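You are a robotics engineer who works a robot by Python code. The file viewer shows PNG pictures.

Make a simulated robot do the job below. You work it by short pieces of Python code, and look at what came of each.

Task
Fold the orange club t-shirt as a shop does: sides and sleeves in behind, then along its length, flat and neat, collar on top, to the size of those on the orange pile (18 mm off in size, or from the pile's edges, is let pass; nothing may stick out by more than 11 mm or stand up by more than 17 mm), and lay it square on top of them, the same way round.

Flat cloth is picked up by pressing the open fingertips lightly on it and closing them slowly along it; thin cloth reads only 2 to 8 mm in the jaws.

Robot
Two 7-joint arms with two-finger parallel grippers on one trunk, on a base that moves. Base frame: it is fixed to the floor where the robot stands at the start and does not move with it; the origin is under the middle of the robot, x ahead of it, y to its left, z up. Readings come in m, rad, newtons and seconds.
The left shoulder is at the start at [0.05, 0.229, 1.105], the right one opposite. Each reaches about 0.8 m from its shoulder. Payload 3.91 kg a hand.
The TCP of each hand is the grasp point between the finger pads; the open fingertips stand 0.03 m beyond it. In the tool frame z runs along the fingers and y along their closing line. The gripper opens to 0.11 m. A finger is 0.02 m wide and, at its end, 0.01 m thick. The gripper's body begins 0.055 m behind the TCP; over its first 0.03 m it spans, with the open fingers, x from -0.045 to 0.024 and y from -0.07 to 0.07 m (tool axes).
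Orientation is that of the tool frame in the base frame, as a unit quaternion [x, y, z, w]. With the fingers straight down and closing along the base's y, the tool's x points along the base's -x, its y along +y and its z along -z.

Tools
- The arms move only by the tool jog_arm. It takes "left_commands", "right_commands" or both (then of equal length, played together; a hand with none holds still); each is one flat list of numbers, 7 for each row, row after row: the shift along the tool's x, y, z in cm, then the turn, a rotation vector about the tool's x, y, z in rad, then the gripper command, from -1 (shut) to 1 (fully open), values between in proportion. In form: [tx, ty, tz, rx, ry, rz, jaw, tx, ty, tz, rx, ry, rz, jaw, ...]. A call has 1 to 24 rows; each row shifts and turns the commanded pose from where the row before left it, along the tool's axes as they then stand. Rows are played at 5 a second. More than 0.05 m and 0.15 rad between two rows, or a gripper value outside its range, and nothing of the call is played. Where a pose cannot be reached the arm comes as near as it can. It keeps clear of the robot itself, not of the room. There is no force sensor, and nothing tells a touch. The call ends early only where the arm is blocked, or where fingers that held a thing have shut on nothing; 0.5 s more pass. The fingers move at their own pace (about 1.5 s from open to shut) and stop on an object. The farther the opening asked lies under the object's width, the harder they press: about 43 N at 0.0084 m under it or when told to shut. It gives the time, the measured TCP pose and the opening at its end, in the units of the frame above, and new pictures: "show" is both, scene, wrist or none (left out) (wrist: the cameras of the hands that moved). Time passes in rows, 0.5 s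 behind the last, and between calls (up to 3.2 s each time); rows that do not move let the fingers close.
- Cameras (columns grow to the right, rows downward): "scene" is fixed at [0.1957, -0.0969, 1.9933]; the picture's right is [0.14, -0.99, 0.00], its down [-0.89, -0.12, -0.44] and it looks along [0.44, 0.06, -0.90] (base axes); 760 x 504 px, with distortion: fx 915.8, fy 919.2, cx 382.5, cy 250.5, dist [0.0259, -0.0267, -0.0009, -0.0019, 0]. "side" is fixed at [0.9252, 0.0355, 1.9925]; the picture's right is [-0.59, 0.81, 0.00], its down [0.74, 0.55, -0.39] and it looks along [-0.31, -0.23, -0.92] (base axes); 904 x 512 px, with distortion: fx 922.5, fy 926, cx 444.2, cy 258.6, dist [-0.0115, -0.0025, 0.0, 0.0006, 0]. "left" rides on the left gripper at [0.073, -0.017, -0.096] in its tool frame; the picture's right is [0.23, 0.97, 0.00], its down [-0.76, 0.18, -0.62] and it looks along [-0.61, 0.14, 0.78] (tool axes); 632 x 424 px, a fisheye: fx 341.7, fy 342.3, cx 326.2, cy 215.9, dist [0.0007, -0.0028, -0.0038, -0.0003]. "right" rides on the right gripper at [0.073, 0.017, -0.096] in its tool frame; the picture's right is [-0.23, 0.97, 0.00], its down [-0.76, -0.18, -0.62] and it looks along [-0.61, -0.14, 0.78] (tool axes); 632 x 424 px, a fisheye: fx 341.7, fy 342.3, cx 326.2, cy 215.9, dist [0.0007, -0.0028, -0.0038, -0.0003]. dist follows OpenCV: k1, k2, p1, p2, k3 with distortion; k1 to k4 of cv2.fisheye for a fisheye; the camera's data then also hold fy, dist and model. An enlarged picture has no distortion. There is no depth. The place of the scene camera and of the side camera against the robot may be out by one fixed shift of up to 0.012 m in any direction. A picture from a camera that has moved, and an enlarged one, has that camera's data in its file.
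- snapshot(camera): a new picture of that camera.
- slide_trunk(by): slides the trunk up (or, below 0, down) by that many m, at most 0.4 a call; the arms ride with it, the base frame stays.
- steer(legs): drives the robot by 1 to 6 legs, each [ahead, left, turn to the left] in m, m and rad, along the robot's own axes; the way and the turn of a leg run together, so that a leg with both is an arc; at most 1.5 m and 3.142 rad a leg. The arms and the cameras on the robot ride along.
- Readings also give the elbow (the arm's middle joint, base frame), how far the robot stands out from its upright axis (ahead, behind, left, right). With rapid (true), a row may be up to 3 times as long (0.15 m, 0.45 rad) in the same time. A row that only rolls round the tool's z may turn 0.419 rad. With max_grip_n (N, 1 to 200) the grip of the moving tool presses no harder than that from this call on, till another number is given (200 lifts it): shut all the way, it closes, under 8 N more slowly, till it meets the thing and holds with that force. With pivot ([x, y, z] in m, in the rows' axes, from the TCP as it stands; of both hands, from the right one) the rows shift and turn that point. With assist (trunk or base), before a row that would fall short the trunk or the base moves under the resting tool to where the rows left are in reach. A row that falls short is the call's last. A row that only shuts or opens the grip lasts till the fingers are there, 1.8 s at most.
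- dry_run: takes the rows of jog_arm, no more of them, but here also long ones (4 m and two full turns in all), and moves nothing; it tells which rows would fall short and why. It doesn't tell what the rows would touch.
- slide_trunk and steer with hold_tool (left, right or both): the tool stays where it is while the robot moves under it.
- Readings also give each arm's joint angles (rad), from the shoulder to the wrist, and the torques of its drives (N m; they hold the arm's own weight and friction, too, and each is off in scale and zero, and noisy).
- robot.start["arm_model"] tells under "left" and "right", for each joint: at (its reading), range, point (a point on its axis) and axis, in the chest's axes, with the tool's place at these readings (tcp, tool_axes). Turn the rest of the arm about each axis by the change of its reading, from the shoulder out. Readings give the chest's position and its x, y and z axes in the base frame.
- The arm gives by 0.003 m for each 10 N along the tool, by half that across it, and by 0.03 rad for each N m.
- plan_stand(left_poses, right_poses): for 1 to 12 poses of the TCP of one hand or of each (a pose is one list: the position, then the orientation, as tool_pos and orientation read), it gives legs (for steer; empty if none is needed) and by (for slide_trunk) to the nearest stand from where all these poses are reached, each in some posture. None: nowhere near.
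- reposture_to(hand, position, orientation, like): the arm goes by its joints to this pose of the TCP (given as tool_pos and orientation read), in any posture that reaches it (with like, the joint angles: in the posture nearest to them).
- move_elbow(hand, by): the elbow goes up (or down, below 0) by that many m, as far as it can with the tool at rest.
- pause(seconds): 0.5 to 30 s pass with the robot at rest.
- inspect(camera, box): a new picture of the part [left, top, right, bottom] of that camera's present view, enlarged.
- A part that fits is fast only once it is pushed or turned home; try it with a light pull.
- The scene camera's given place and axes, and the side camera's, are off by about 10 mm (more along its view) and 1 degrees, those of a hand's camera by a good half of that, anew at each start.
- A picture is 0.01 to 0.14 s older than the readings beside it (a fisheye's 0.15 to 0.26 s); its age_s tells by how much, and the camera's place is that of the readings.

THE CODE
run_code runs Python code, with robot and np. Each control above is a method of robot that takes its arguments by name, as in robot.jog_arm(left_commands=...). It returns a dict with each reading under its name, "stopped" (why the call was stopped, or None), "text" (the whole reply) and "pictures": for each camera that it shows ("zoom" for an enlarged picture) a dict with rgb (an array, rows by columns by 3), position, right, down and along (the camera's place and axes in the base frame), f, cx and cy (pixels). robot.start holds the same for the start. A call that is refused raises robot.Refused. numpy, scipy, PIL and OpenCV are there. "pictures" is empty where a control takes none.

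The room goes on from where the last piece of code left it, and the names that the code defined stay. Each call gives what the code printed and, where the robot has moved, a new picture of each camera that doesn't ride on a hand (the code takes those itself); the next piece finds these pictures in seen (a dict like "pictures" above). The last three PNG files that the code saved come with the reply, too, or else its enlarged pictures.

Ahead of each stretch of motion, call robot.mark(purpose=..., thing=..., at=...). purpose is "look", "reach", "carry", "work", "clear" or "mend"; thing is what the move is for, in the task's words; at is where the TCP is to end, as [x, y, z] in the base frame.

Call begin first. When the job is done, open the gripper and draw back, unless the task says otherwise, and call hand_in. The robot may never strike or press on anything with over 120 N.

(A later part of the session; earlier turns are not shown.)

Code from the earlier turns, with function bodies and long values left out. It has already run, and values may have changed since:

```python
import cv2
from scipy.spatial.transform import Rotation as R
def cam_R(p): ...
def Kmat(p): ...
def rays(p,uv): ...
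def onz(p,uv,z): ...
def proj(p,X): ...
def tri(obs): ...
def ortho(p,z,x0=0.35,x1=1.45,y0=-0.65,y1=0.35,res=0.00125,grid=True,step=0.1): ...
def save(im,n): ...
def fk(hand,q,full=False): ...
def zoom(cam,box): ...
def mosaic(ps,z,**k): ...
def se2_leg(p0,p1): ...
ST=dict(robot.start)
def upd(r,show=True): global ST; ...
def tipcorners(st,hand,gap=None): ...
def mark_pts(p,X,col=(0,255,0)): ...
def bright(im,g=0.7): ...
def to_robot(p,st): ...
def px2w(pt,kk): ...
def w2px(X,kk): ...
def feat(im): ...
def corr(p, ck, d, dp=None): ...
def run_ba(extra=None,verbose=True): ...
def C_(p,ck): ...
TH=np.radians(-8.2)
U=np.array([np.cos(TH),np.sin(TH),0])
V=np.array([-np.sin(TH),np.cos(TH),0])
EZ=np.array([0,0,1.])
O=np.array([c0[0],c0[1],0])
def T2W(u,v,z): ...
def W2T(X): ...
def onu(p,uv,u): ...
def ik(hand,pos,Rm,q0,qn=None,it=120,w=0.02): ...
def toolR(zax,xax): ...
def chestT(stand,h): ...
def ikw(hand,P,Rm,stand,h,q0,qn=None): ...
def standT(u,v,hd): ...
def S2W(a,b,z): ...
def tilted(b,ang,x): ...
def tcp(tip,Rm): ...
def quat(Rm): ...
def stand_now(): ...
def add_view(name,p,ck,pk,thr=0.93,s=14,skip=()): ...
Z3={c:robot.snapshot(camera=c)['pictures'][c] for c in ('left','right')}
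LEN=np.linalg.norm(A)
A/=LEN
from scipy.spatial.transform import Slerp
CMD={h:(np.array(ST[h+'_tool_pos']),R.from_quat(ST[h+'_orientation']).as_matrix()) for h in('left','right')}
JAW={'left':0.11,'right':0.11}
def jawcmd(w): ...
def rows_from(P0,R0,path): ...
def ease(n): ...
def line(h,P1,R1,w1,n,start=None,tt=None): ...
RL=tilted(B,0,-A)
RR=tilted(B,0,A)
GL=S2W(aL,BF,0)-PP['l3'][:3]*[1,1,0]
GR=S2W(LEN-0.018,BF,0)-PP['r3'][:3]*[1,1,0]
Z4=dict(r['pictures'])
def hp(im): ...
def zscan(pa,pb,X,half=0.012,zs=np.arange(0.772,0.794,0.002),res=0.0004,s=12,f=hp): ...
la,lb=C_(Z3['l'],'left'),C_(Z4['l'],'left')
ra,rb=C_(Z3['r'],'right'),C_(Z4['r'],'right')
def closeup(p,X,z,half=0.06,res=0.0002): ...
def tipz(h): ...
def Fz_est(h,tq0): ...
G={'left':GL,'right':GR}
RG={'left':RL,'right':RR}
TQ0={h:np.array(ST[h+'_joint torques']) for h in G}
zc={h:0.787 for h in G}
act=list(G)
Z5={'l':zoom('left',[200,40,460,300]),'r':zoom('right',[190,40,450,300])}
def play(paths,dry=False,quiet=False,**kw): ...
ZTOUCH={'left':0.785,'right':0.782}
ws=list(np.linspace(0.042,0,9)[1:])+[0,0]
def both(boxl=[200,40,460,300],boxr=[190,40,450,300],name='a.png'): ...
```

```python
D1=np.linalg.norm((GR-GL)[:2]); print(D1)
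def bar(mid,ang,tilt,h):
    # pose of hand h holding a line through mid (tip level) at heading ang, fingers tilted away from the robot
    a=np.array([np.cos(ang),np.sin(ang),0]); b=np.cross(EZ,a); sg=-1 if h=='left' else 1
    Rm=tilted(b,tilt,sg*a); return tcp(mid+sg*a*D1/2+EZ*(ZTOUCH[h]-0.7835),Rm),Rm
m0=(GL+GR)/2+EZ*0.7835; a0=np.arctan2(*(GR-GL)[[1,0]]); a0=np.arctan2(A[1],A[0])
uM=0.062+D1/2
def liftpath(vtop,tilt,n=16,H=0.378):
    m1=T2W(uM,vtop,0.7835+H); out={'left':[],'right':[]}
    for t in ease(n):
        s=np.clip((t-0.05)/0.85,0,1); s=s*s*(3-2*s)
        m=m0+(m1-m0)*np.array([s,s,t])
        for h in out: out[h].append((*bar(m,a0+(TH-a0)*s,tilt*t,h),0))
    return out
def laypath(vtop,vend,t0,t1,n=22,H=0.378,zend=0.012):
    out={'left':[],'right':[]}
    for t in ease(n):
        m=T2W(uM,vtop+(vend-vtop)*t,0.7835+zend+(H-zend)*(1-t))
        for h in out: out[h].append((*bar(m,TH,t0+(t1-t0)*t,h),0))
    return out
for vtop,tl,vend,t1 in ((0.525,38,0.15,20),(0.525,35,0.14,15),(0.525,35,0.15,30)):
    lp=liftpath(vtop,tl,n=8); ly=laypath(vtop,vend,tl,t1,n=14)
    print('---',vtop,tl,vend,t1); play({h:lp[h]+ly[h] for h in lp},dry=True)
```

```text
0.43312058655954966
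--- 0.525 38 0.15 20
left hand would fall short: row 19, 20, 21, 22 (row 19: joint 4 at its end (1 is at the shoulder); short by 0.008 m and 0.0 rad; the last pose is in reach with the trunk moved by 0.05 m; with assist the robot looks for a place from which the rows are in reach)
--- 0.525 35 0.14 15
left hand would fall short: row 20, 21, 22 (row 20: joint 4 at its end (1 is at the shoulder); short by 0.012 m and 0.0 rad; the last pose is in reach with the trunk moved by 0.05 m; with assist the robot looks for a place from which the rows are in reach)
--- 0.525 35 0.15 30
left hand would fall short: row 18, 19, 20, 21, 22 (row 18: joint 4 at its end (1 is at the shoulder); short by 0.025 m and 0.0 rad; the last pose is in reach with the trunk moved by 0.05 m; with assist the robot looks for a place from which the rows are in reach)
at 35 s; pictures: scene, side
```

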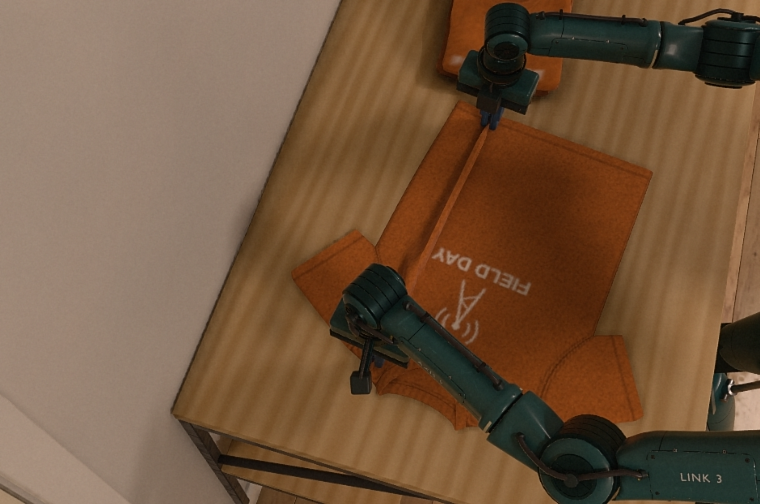

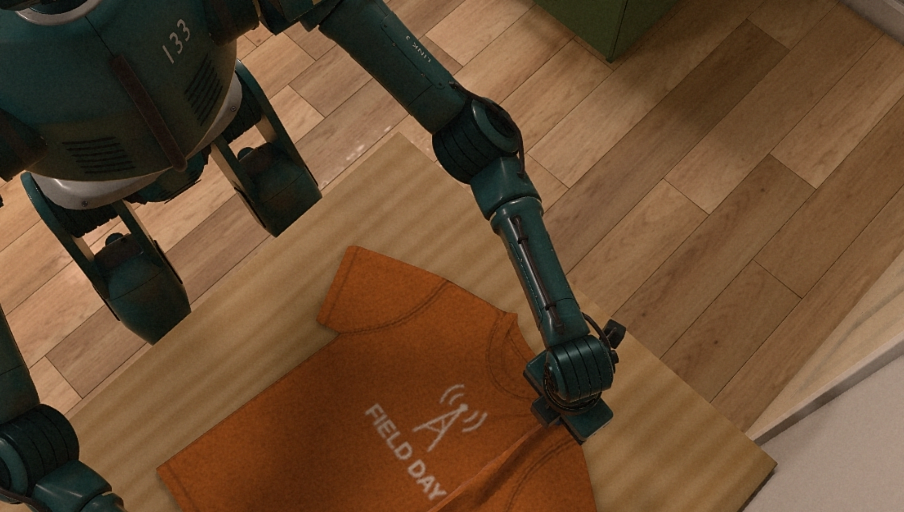

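```python
VTOP=0.52; TL=36; H1=0.378
robot.mark(purpose='work',thing='orange club t-shirt',at=list(bar(T2W(uM,VTOP,0.7835+H1),TH,TL,'left')[0]))
r=upd(robot.slide_trunk(by=0.045),False); print(r['left_tool_pos'],r['right_tool_pos'],r['chest position'],r['left_finger_gap'],r['right_finger_gap'])
def resync():
    for h in CMD: CMD[h]=(np.array(ST[h+'_tool_pos']),R.from_quat(ST[h+'_orientation']).as_matrix())
for h in CMD: CMD[h]=(CMD[h][0]+EZ*0.045,CMD[h][1])
print({h:np.array(ST[h+'_tool_pos'])-CMD[h][0] for h in CMD})
resync()
m0=(GL+GR)/2+EZ*(0.7835+0.042)
lp=liftpath(VTOP,TL,n=16,H=H1)
r=play(lp)
Z7={c:robot.snapshot(camera=c)['pictures'][c] for c in ('left','right')}; ST7=dict(ST)
save(bright(np.hstack([Z7['left']['rgb'],Z7['right']['rgb']])),'a.png')
```

```text
[0.6189, -0.0195, 0.8574] [1.0353, -0.1413, 0.8538] [0.6662, -0.6549, 1.204] 0.003 0.0032
{'left': array([-0.0002, -0.0003,  0.0004]), 'right': array([ 0.0006, -0.0002, -0.0002])}
left pos [0.542, 0.0327, 1.1867] err mm [ 0.1 -0.3 -0.6] rot [-0.003  0.001 -0.002] gap 0.003 tq [15.42, 0.23, 3.3, 1.58, -0.47, 0.24, -0.34]
right pos [0.9709, -0.0285, 1.1844] err mm [0.3 0.3 0.1] rot [-0.003 -0.002  0.001] gap 0.0032 tq [17.5, -0.17, 3.96, 3.39, -0.29, 0.72, -0.02]
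at 41 s; pictures: scene, side, a.png
```

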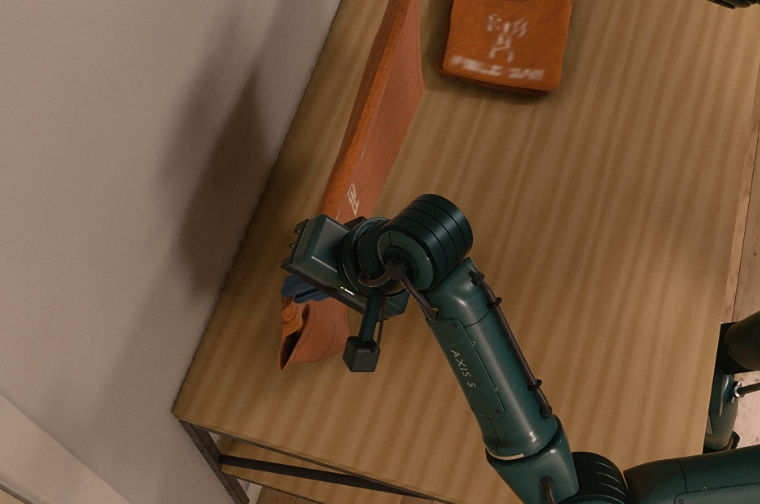

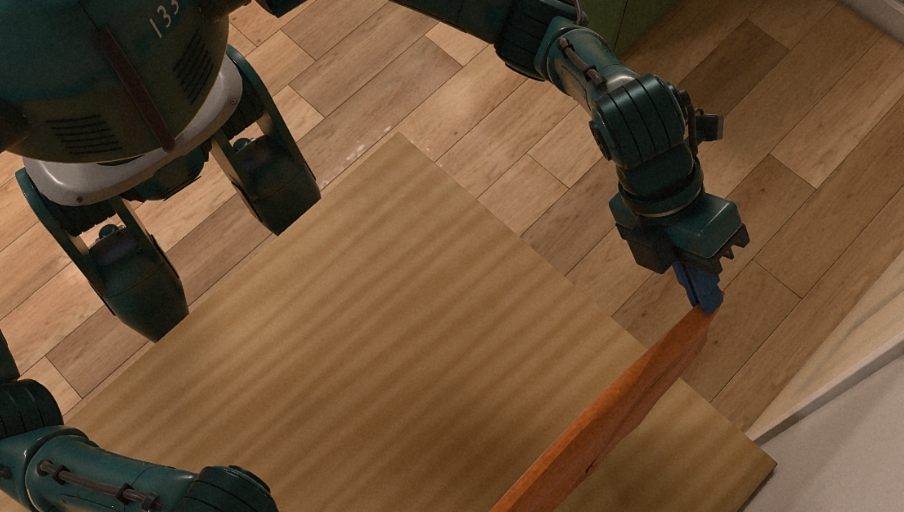

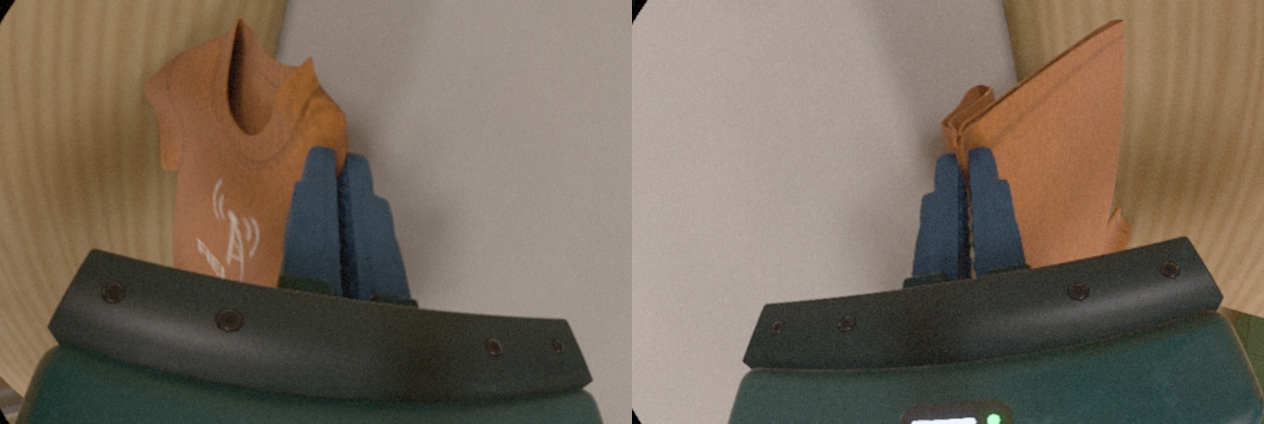

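```python
Z7.update(both([120,0,400,280],[280,0,540,260],'a.png'))
save(bright(zoom('scene',[230,230,440,380])['rgb']),'b.png'); save(bright(zoom('scene',[250,0,580,230])['rgb']),'c.png')
```

```text
at 41 s; pictures: a.png, b.png, c.png
```

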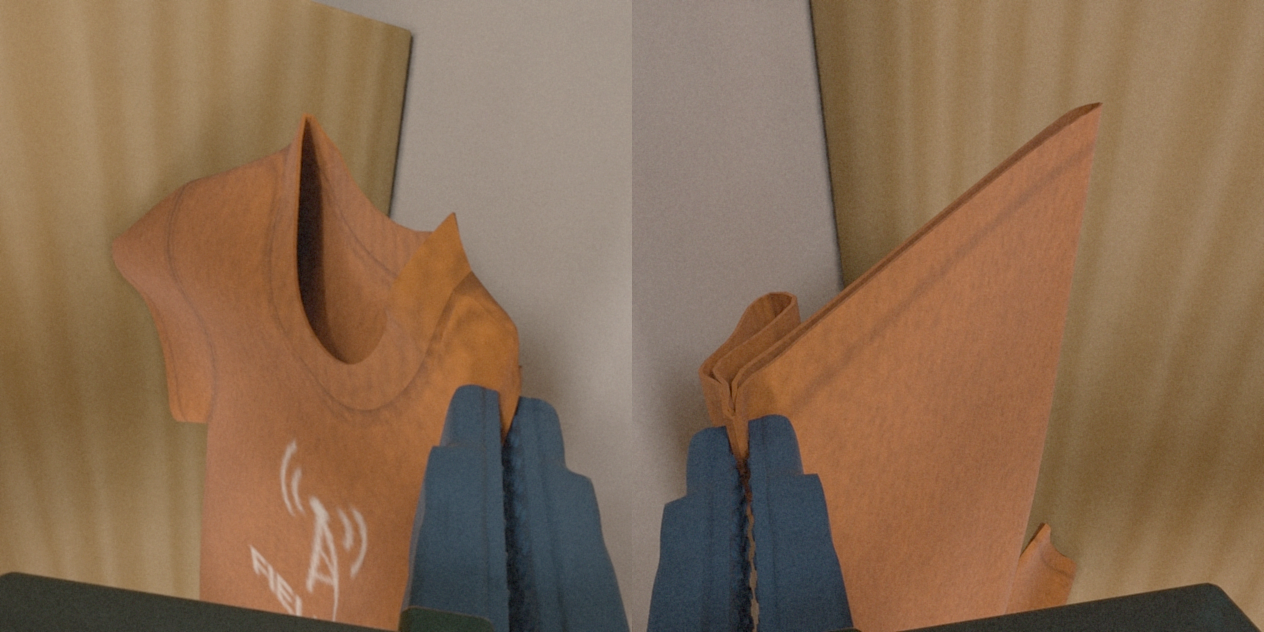

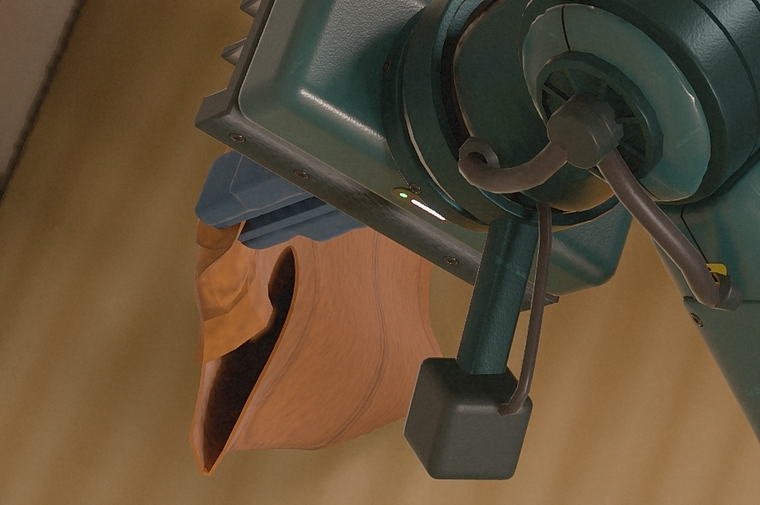

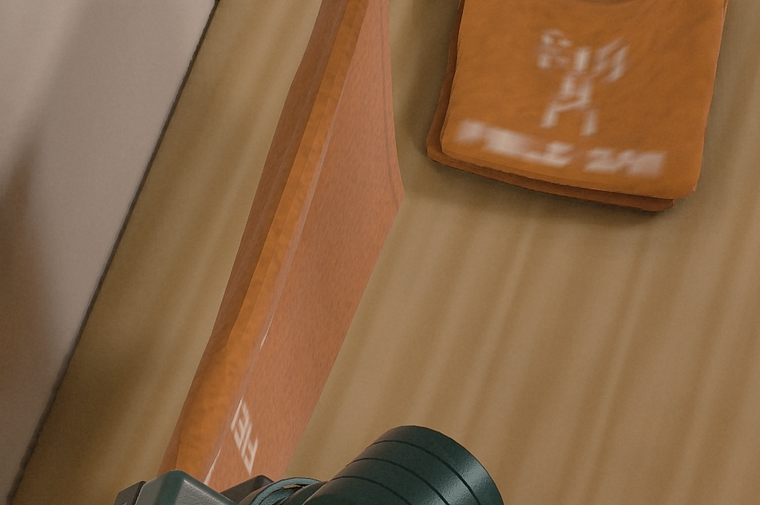

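```python
l7,r7=C_(Z7['l'],'left'),C_(Z7['r'],'right')
for n,a,b in [('cuff low',(175,420),(446,572)),('cuff top',(113,243),(411,523)),('x',(113,243),(446,572)),('y',(175,420),(411,523))]:
    X,e=tri([(l7,a),(r7,b)]); print(n,W2T(X),e)
def onv(p,uv,v):
    d=rays(p,uv); o=np.array(p['position']); t=(v-(o-O)@V)/(d@V); return o+d*t[:,None]
print('hem corner',W2T(tri([(r7,(470,103)),(C_(seen['scene'],'scene'),(425,89))])[0]))
for z in (0.785,0.80,0.82): print(z,W2T(onz(l7,[(113,243),(175,420)],z)).round(3).tolist(),W2T(onz(r7,[(411,523),(446,572)],z)).round(3).tolist())
save(bright(np.hstack([zoom('left',[130,60,240,190])['rgb'],zoom('right',[450,180,530,260])['rgb']])),'a.png')
```

```text
cuff low [[0.2265 0.4925 0.8876]] [0.014419140596913935, 0.014419140596913948]
cuff top [[0.1616 0.5176 0.7565]] [0.011873850117819496, 0.011873850117819496]
x [[0.1463 0.4942 0.7982]] [0.0051307952693891105, 0.005130795269389107]
y [[0.245  0.5113 0.86  ]] [0.0016273453135786427, 0.0016273453135786633]
hem corner [[0.5181 0.4966 0.9059]]
0.785 [[0.151, 0.501, 0.785], [0.294, 0.529, 0.785]] [[0.184, 0.524, 0.785], [0.135, 0.491, 0.785]]
0.8 [[0.146, 0.499, 0.8], [0.284, 0.526, 0.8]] [[0.196, 0.521, 0.8], [0.149, 0.489, 0.8]]
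0.82 [[0.139, 0.496, 0.82], [0.271, 0.521, 0.82]] [[0.213, 0.517, 0.82], [0.167, 0.486, 0.82]]
at 41 s; pictures: a.png
```

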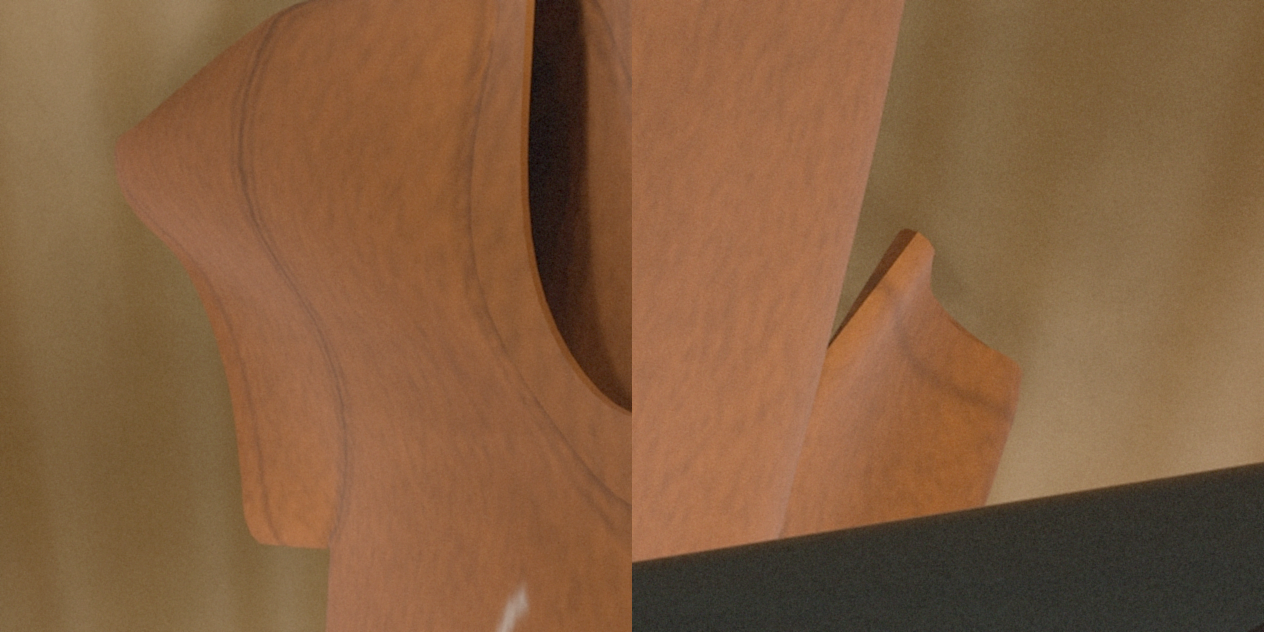

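```python
from scipy.interpolate import PchipInterpolator as PC
prof=PC([0.112,0.15,0.20,0.30,0.42,0.46,0.50,0.52],[0.008,0.036,0.080,0.183,0.310,0.340,0.363,0.378])
def lay(v0,v1,n):
    out={'left':[],'right':[]}
    for t in ease(n):
        v=v0+(v1-v0)*t; tl=15+(TL-15)*(v-0.112)/(0.52-0.112)
        for h in out: out[h].append((*bar(T2W(uM,v,0.7835+float(prof(v))),TH,tl,h),0))
    return out
play(lay(0.52,0.112,22),dry=True)
robot.mark(purpose='work',thing='orange club t-shirt',at=list(lay(0.52,0.112,2)['left'][-1][0]))
r=play(lay(0.52,0.385,8))
Z8=both([60,0,400,300],[280,0,600,300])
```

```text
every row is in reach
left pos [0.5228, -0.0978, 1.087] err mm [-0.2 -0.2 -0.7] rot [-0.001 -0.     0.   ] gap 0.003 tq [11.71, 0.96, 4.23, -0.1, -0.48, 0.01, -0.36]
right pos [0.9512, -0.1597, 1.0842] err mm [-0.5 -0.3 -0.5] rot [ 0.004 -0.003  0.002] gap 0.0032 tq [14.08, 0.78, 4.91, 2.6, -0.38, 0.42, 0.0]
at 43 s; pictures: scene, side, a.png
```

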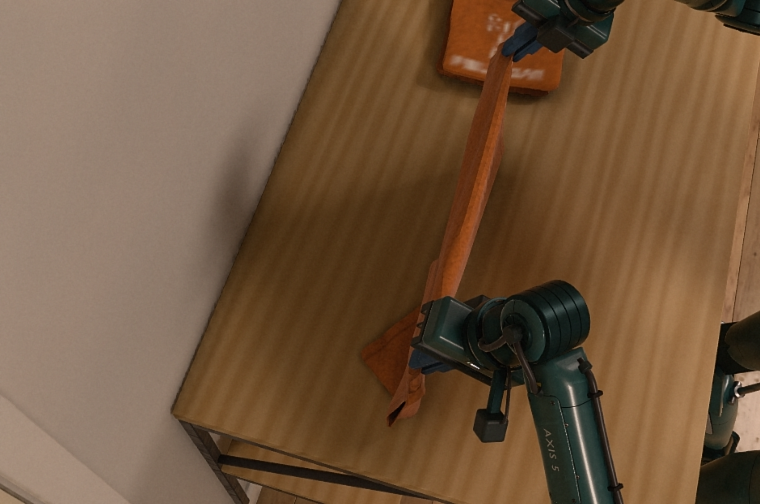

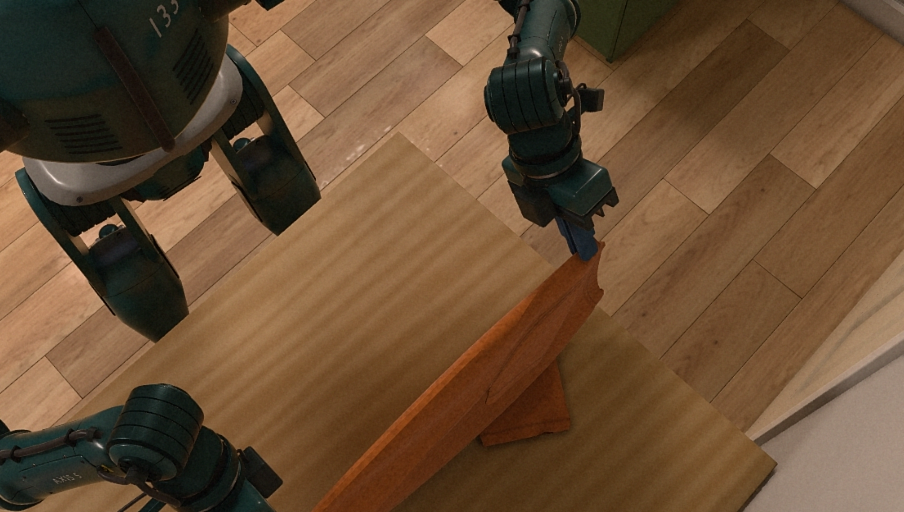

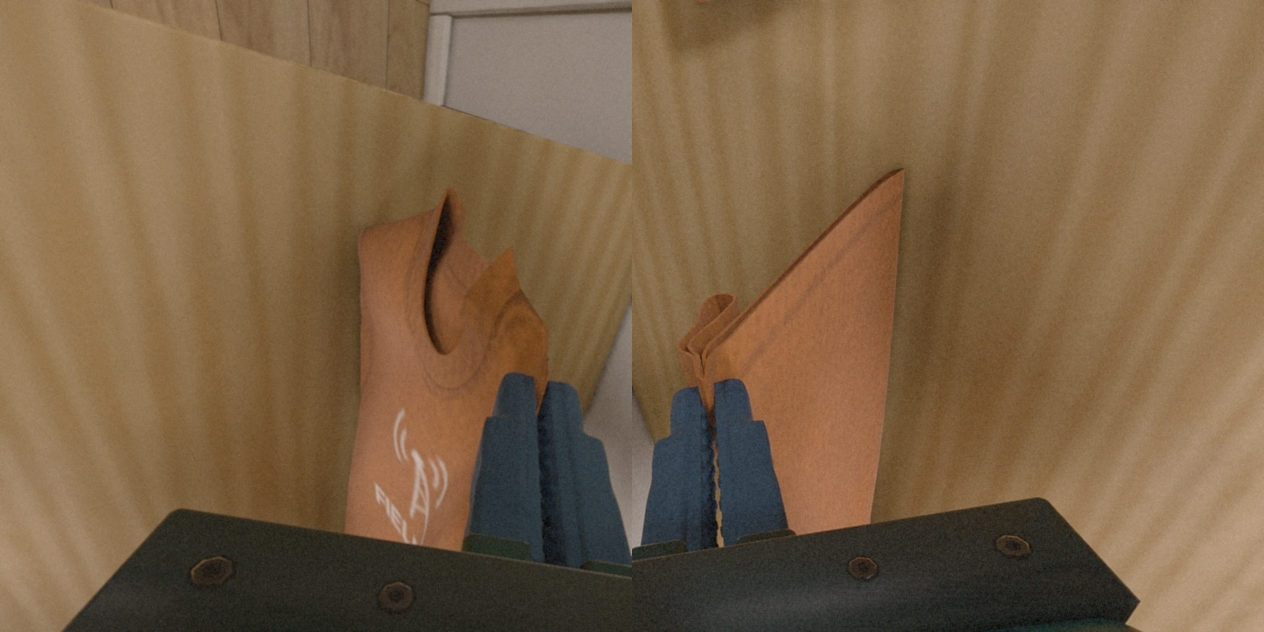

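```python
r8=C_(Z8['r'],'right'); s8=C_(seen['scene'],'scene'); d8=C_(seen['side'],'side')
X,e=tri([(r8,(271,170)),(s8,(503,147))]); print(W2T(X),e)
for z in (0.79,0.80,0.81): print(W2T(onz(r8,[(271,170)],z)))
print('sleeve',W2T(onz(d8,[(570,428),(484,446)],0.783)),W2T(onz(s8,[(361,350)],0.783)))
def lay2(keysL,keysR,n,t0,t1):
    out={'left':[],'right':[]}
    hs=[k[1] for k in keysL][::-1]; fL=PC(hs,[k[0] for k in keysL][::-1]); hr=[k[1] for k in keysR][::-1]; fR=PC(hr,[k[0] for k in keysR][::-1])
    hh=np.linspace(hs[-1],hs[0],400); s=np.r_[0,np.cumsum(np.hypot(np.diff(hh),np.diff(fR(hh))))]
    for t in ease(n):
        hgt=np.interp(t*s[-1],s,hh); vl,vr=float(fL(hgt)),float(fR(hgt)); ang=TH+np.arcsin((vr-vl)/D1)
        for h in out: out[h].append((*bar(T2W(uM,(vl+vr)/2,0.7835+hgt),ang,t0+(t1-t0)*t,h),0))
    return out
h8=float(prof(0.385)); t8=15+(TL-15)*(0.385-0.112)/(0.52-0.112); print(h8,t8)
for vl,vr,t1 in ((0.10,0.07,12),(0.09,0.07,8),(0.105,0.06,14)):
    p=lay2([(0.385,h8),(0.35,0.252),(0.30,0.215),(0.20,0.11),(vl,0.008)],[(0.385,h8),(0.345,0.252),(0.285,0.215),(0.175,0.11),(vr,0.008)],18,t8,t1); play(p,dry=True)
```

```text
[[0.5179 0.3673 0.8099]] [0.0022162937885878958, 0.0022162937885879226]
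[[0.5146 0.3682 0.79  ]]
[[0.5161 0.3667 0.8   ]]
[[0.5177 0.3651 0.81  ]]
sleeve [[0.1487 0.4825 0.783 ]
 [0.2437 0.4193 0.783 ]] [[0.1543 0.4824 0.783 ]]
0.2764462889247918 29.051470588235297
every row is in reach
every row is in reach
every row is in reach
at 44 s; pictures: scene, side
```

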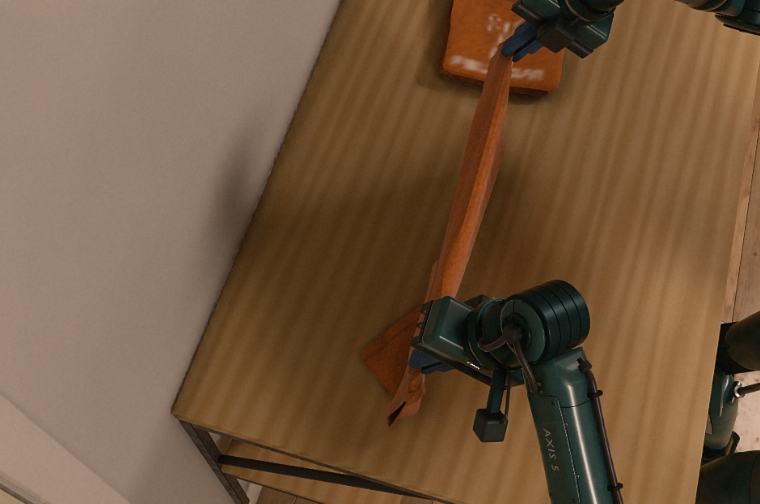

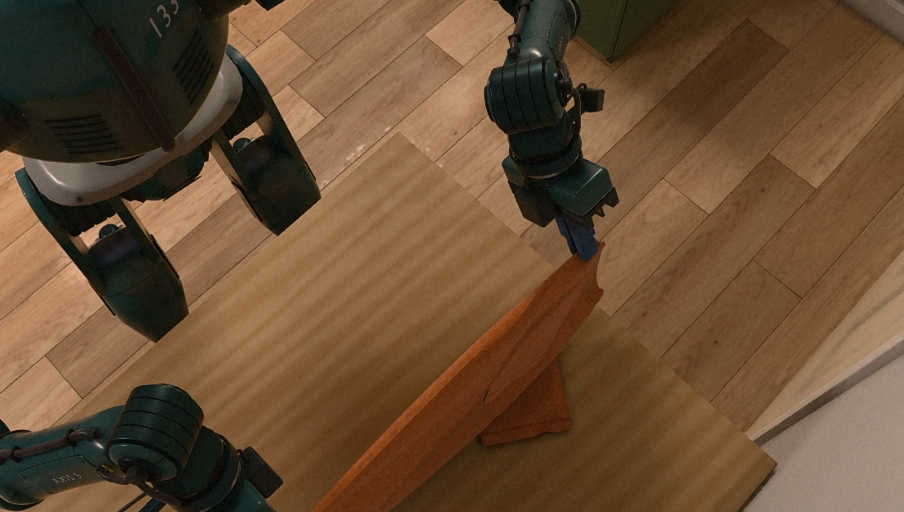

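```python
kL=[(0.385,h8),(0.366,0.250),(0.335,0.225),(0.29,0.19),(0.19,0.092),(0.095,0.008)]
kR=[(0.385,h8),(0.366,0.250),(0.328,0.225),(0.278,0.19),(0.175,0.092),(0.080,0.008)]
p=lay2(kL,kR,18,t8,12); d=play(p,dry=True)
if 'every row' in d['text']:
    robot.mark(purpose='work',thing='orange club t-shirt',at=list(p['left'][-1][0]))
    r=play(p)
    Z9=both([150,0,520,300],[130,0,500,300])
```

```text
every row is in reach
left pos [0.4829, -0.3759, 0.8215] err mm [ 0.1  0.5 -0.8] rot [ 0.006 -0.004  0.   ] gap 0.003 tq [2.82, 4.04, 1.42, 3.16, -0.15, -0.36, -0.28]
right pos [0.9092, -0.4522, 0.8198] err mm [0.1 0.8 0.5] rot [ 0.002 -0.001 -0.004] gap 0.0032 tq [3.69, 4.6, 2.81, 4.55, 0.02, -0.13, 0.03]
at 48 s; pictures: scene, side, a.png
```

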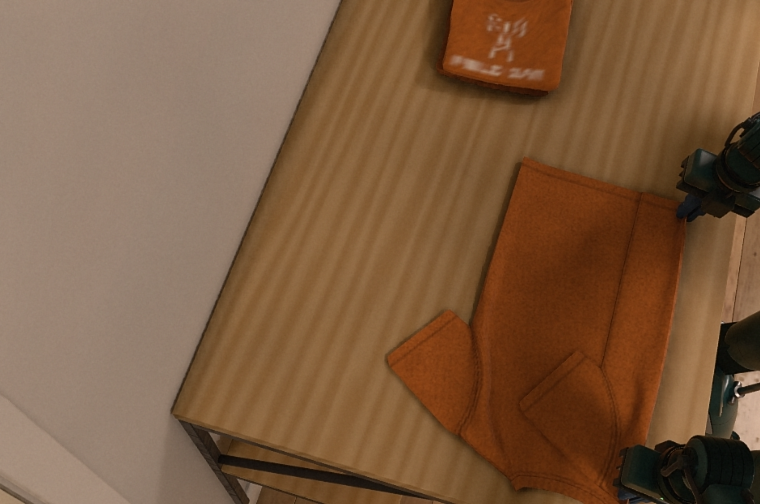

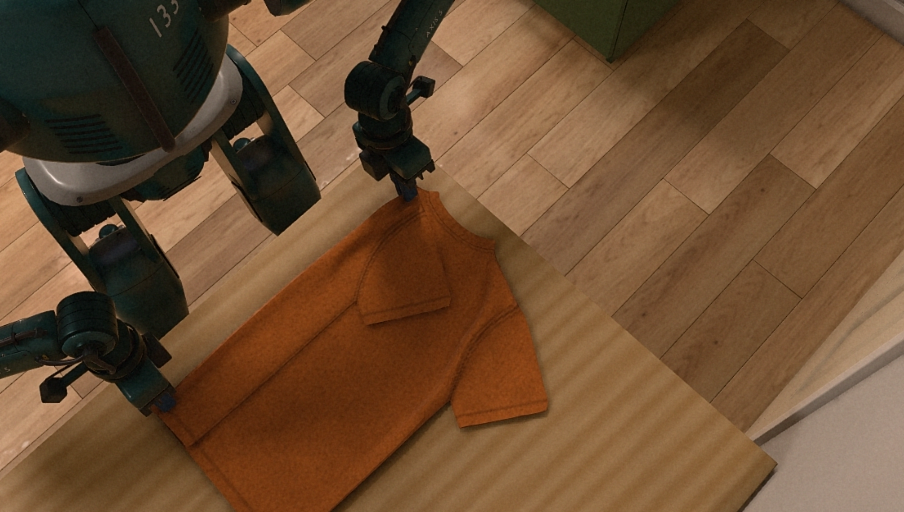

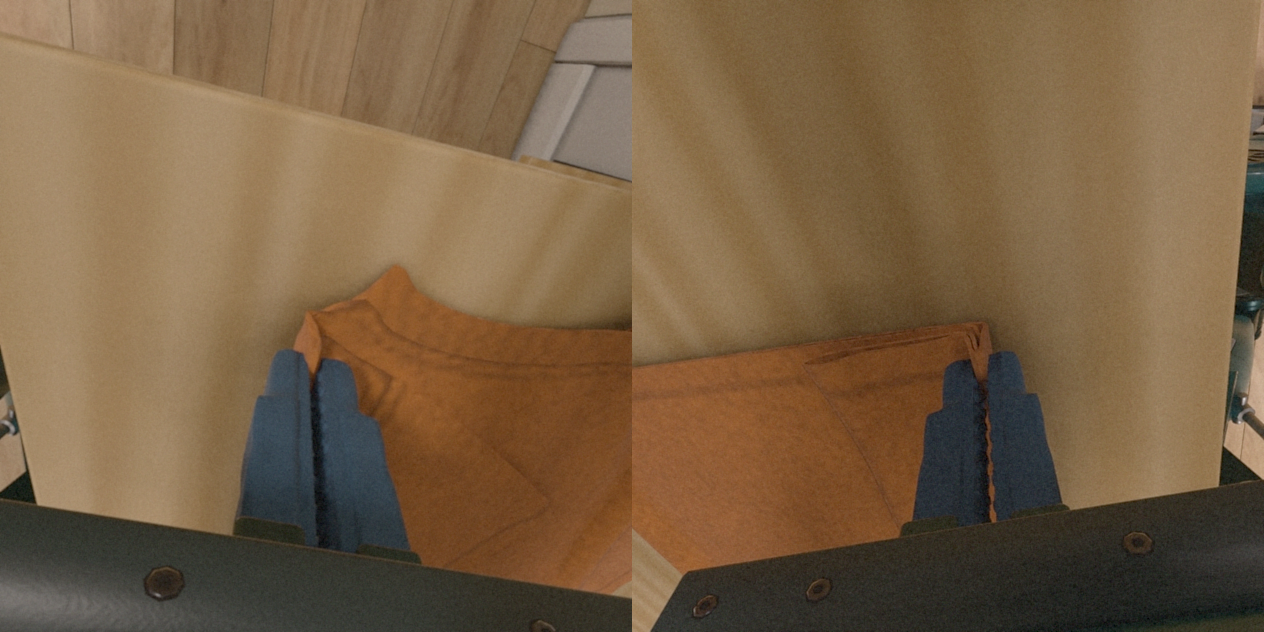

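```python
def orthoT(p,z,u0=-0.03,u1=0.58,v0=0.0,v1=0.52,res=0.0005,grid=0.05,mask=False):
    nu=int(round((u1-u0)/res)); nv=int(round((v1-v0)/res))
    uu,vv=np.meshgrid(u0+res*np.arange(nu),v1-res*np.arange(nv))
    P=O+uu[...,None]*U+vv[...,None]*V+z*EZ
    uv=proj(p,P.reshape(-1,3)).reshape(nv,nu,2).astype(np.float32)
    im=cv2.remap(p['rgb'],uv[...,0],uv[...,1],cv2.INTER_CUBIC)
    if mask: return im,(uv[...,0]>1)&(uv[...,1]>1)&(uv[...,0]<p['rgb'].shape[1]-2)&(uv[...,1]<p['rgb'].shape[0]-2)
    return gridT(im,u0,u1,v0,v1,res,grid) if grid else im
def gridT(im,u0,u1,v0,v1,res,grid):
    im=np.ascontiguousarray(im); ov=im.copy()
    for u in np.arange(np.ceil(u0/grid)*grid,u1,grid): c=int(round((u-u0)/res)); cv2.line(ov,(c,0),(c,im.shape[0]),(0,255,255),1)
    for v in np.arange(np.ceil(v0/grid)*grid,v1,grid): r=int(round((v1-v)/res)); cv2.line(ov,(0,r),(im.shape[1],r),(0,255,255),1)
    im=cv2.addWeighted(ov,0.22,im,0.78,0)
    for u in np.arange(np.ceil(u0/grid)*grid,u1,grid): cv2.putText(im,'%.2f'%u,(int(round((u-u0)/res))+2,12),0,0.4,(255,255,255),1)
    for v in np.arange(np.ceil(v0/grid)*grid,v1,grid): cv2.putText(im,'%.2f'%v,(2,int(round((v1-v)/res))-2),0,0.4,(255,255,255),1)
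    return im
def topview(cam,z,u0=-0.03,u1=0.58,v0=0.0,v1=0.52,res=0.0005,grid=0.05,n=(2,2)):
    base=C_(robot.snapshot(camera=cam)['pictures'][cam],cam); H,W=base['rgb'].shape[:2]
    out=orthoT(base,z,u0,u1,v0,v1,res,0)
    for i in range(n[0]):
        for j in range(n[1]):
            us=u0+(u1-u0)*np.array([i,i+1])/n[0]; vs=v0+(v1-v0)*np.array([j,j+1])/n[1]
            px=proj(base,[T2W(a,b,z) for a in us for b in vs]); lo=np.clip(px.min(0)-4,0,[W,H]); hi=np.clip(px.max(0)+4,0,[W,H])
            if np.any(hi-lo<20): continue
            im,m=orthoT(C_(zoom(cam,[*lo,*hi]),cam),z,u0,u1,v0,v1,res,0,True); out[m]=im[m]
    out=bright(out,0.75)
    return gridT(out,u0,u1,v0,v1,res,grid) if grid else out
save(topview('scene',0.784),'a.png'); save(topview('side',0.784),'b.png')
```

```text
at 48 s; pictures: a.png, b.png
```

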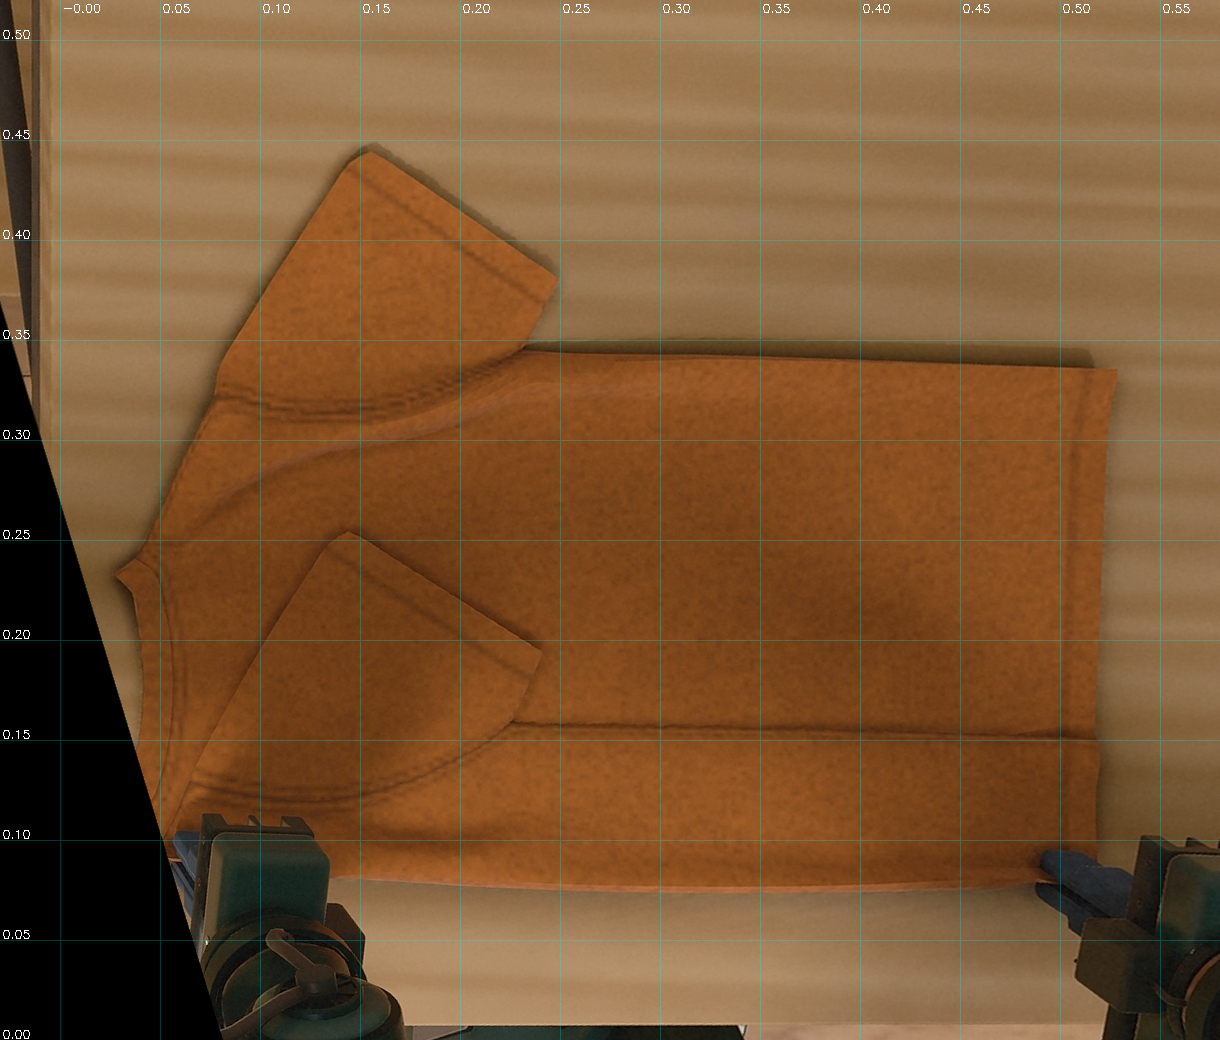

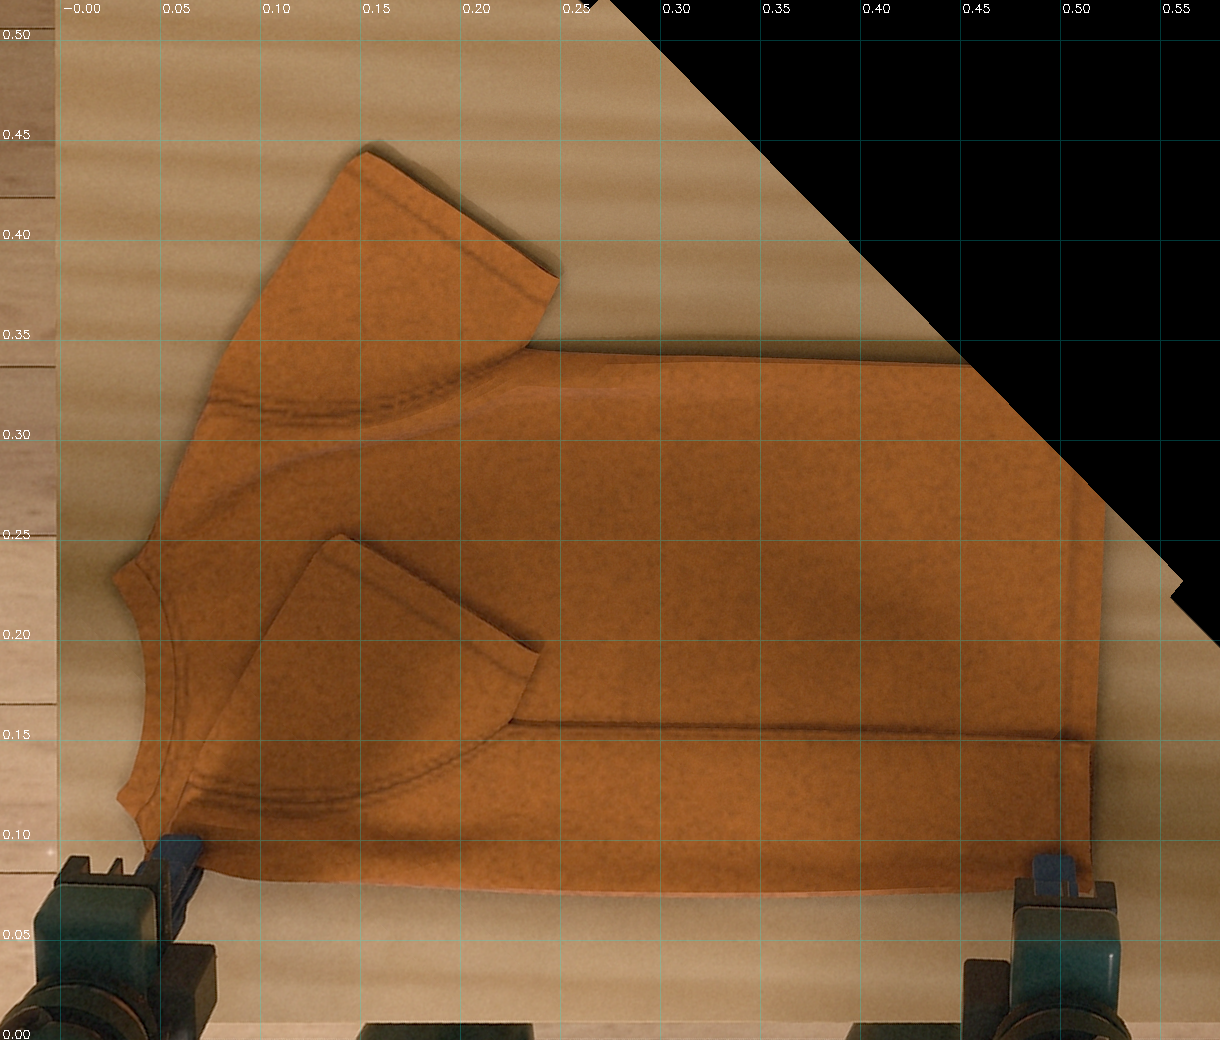

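```python
def bez(P,t):
    P=[np.array(p,float) for p in P]
    while len(P)>1: P=[a*(1-t)+b*t for a,b in zip(P[:-1],P[1:])]
    return P[0]
def arc(h,ctrl,R1,w1,n,start=None):
    P0,R0,w0=start if start is not None else (*CMD[h],JAW[h]); s=Slerp([0,1],R.from_matrix([R0,R1]))
    return [(bez([P0]+list(ctrl),t),s(min(t,1)).as_matrix(),w0+(w1-w0)*t) for t in ease(n)]
def maxstep(h,p):
    a=np.array(rows_from(*CMD[h],p)).reshape(-1,7); return np.linalg.norm(a[:,:3],axis=1).max(),np.linalg.norm(a[:,3:6],axis=1).max()
TF=TH-np.radians(1.6); Uf=np.array([np.cos(TF),np.sin(TF),0]); Vf=np.cross(EZ,Uf)
RG={'left':tilted(Vf,0,-Uf),'right':tilted(Vf,0,Uf)}
G={'left':T2W(0.156,0.421,0)+[0.001,0.002,0],'right':T2W(0.511,0.316,0)}
robot.mark(purpose='clear',thing='orange club t-shirt',at=list(CMD['left'][0]+EZ*0.01))
rel={h:line(h,CMD[h][0]+EZ*0.003-V*0.003,CMD[h][1],0.044,4,tt=[0.25,0.5,0.8,1]) for h in G}
mv={}
for h in G:
    st_=rel[h][-1]; P1=G[h]+EZ*(0.03+ZTOUCH[h]+0.02)
    mv[h]=arc(h,[st_[0]+EZ*0.07-V*0.01,st_[0]+EZ*0.08,P1+EZ*0.06,P1],RG[h],0.031,14,start=st_)
    print(maxstep(h,rel[h]+mv[h]))
d=play({h:rel[h]+mv[h] for h in G},dry=True)
if 'every row' in d['text']:
    play(rel)
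    robot.mark(purpose='reach',thing='orange club t-shirt',at=list(G['left']+EZ*0.815))
    play(mv)
    Z10=both(); ST10=dict(ST)
    save(topview('scene',0.784,res=0.0007),'b.png'); save(topview('side',0.784,res=0.0007),'c.png')
```

```text
(np.float64(6.427321958479292), np.float64(0.022298701942890842))
(np.float64(4.558193022508511), np.float64(0.022298701942890842))
left hand would fall short: row 6, 7, 8, 9 (row 6: joint 4 at its end (1 is at the shoulder); short by 0.008 m and 0.0 rad; another posture of the arm reaches the last pose; with assist the robot looks for a place from which the rows are in reach)
at 48 s; pictures: scene, side
```

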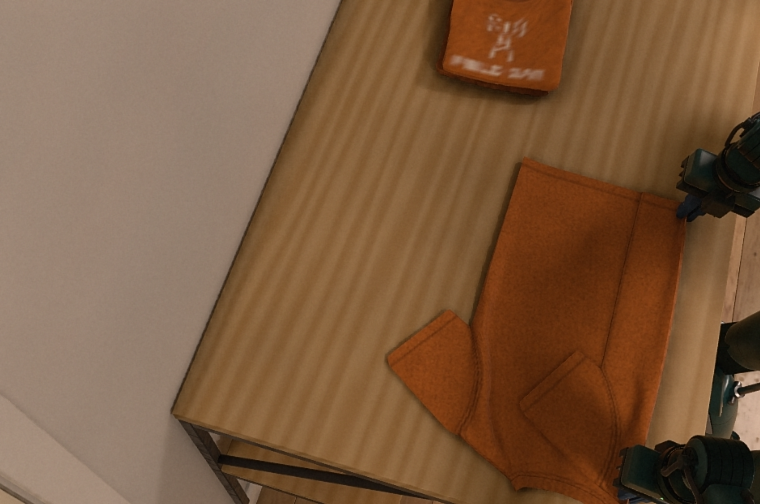

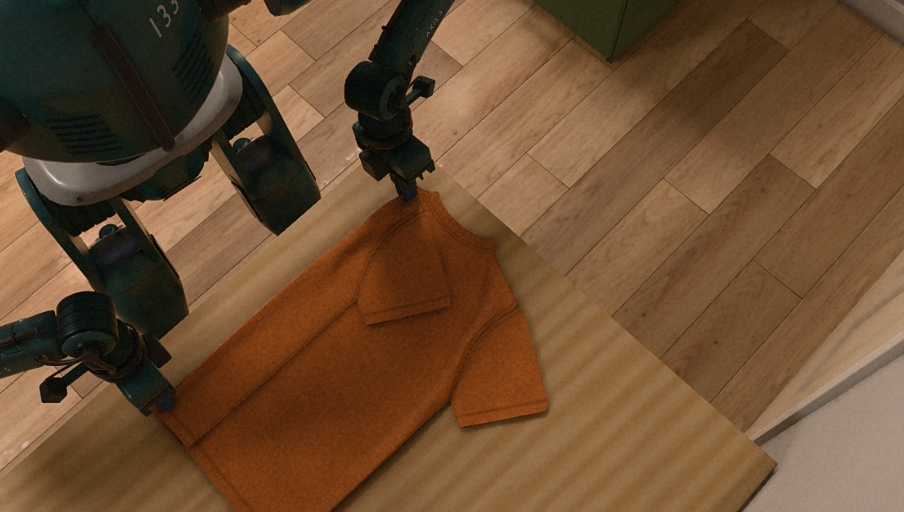

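```python
from scipy.interpolate import CubicSpline
def smooth_path(keys,n,start):
    # keys: list of (P,R,w); shape-keeping curve through them, eased in time
    K=[start]+list(keys); P=np.array([k[0] for k in K]); Rs=R.from_matrix([k[1] for k in K]); w=np.array([k[2] for k in K])
    rv=(Rs[0].inv()*Rs).as_rotvec()
    ds=np.linalg.norm(np.diff(P,axis=0),axis=1)+0.2*(Rs[:-1].inv()*Rs[1:]).magnitude()+0.3*np.abs(np.diff(w))+1e-4; s=np.r_[0,np.cumsum(ds)]; s/=s[-1]
    fP,fr,fw=PC(s,P),PC(s,rv),PC(s,w); t=np.arange(1,n+1)/n; tt=0.65*(t*t*(3-2*t))+0.35*t
    return [(fP(x),(Rs[0]*R.from_rotvec(fr(x))).as_matrix(),float(fw(x))) for x in np.clip(tt,0,1)]
mv={}
for h in G:
    st_=rel[h][-1]; P1=G[h]+EZ*(0.03+ZTOUCH[h]+0.02); sg=-1 if h=='left' else 1
    mv[h]=smooth_path([(st_[0]+EZ*0.028+V*0.004,tilted(Vf,-2,sg*Uf),0.044),(st_[0]+EZ*0.05+V*0.05,RG[h],0.044),(P1+EZ*0.03-V*0.05,RG[h],0.033),(P1,RG[h],0.031)],15,st_)
    print(maxstep(h,rel[h]+mv[h]))
d=play({h:rel[h]+mv[h] for h in G},dry=True)
if 'every row' in d['text']:
    robot.mark(purpose='clear',thing='orange club t-shirt',at=list(rel['left'][-1][0]))
    play(rel)
    robot.mark(purpose='reach',thing='orange club t-shirt',at=list(G['left']+EZ*0.815))
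    play(mv)
    Z10=both(); ST10=dict(ST)
    save(topview('scene',0.784,res=0.0007),'b.png'); save(topview('side',0.784,res=0.0007),'c.png')
```

```text
(np.float64(4.287323740644847), np.float64(0.0897967273733972))
(np.float64(3.0656199010289473), np.float64(0.07327184352506651))
every row is in reach
left pos [0.4823, -0.3793, 0.8246] err mm [-0.1  0.1 -0.7] rot [ 0.003 -0.004  0.002] gap 0.0437 tq [3.16, 4.87, 1.18, 3.73, -0.23, -0.45, -0.37]
right pos [0.9086, -0.4561, 0.8223] err mm [-0.1 -0.1 -0. ] rot [ 0.002 -0.003 -0.004] gap 0.044 tq [4.25, 4.04, 3.1, 4.97, -0.2, 0.04, 0.06]
left pos [0.624, -0.0585, 0.8341] err mm [-0.3  0.5 -0.9] rot [-0.002 -0.002 -0.001] gap 0.0327 tq [15.32, -0.63, 3.34, 2.97, -0.13, -0.29, -0.32]
right pos [0.9598, -0.2157, 0.832] err mm [ 0.1 -0.1 -0. ] rot [-0.002 -0.004  0.003] gap 0.0324 tq [12.57, 1.41, 4.89, 4.03, -0.09, 0.11, 0.07]
at 53 s; pictures: scene, side, a.png, b.png, c.png
```

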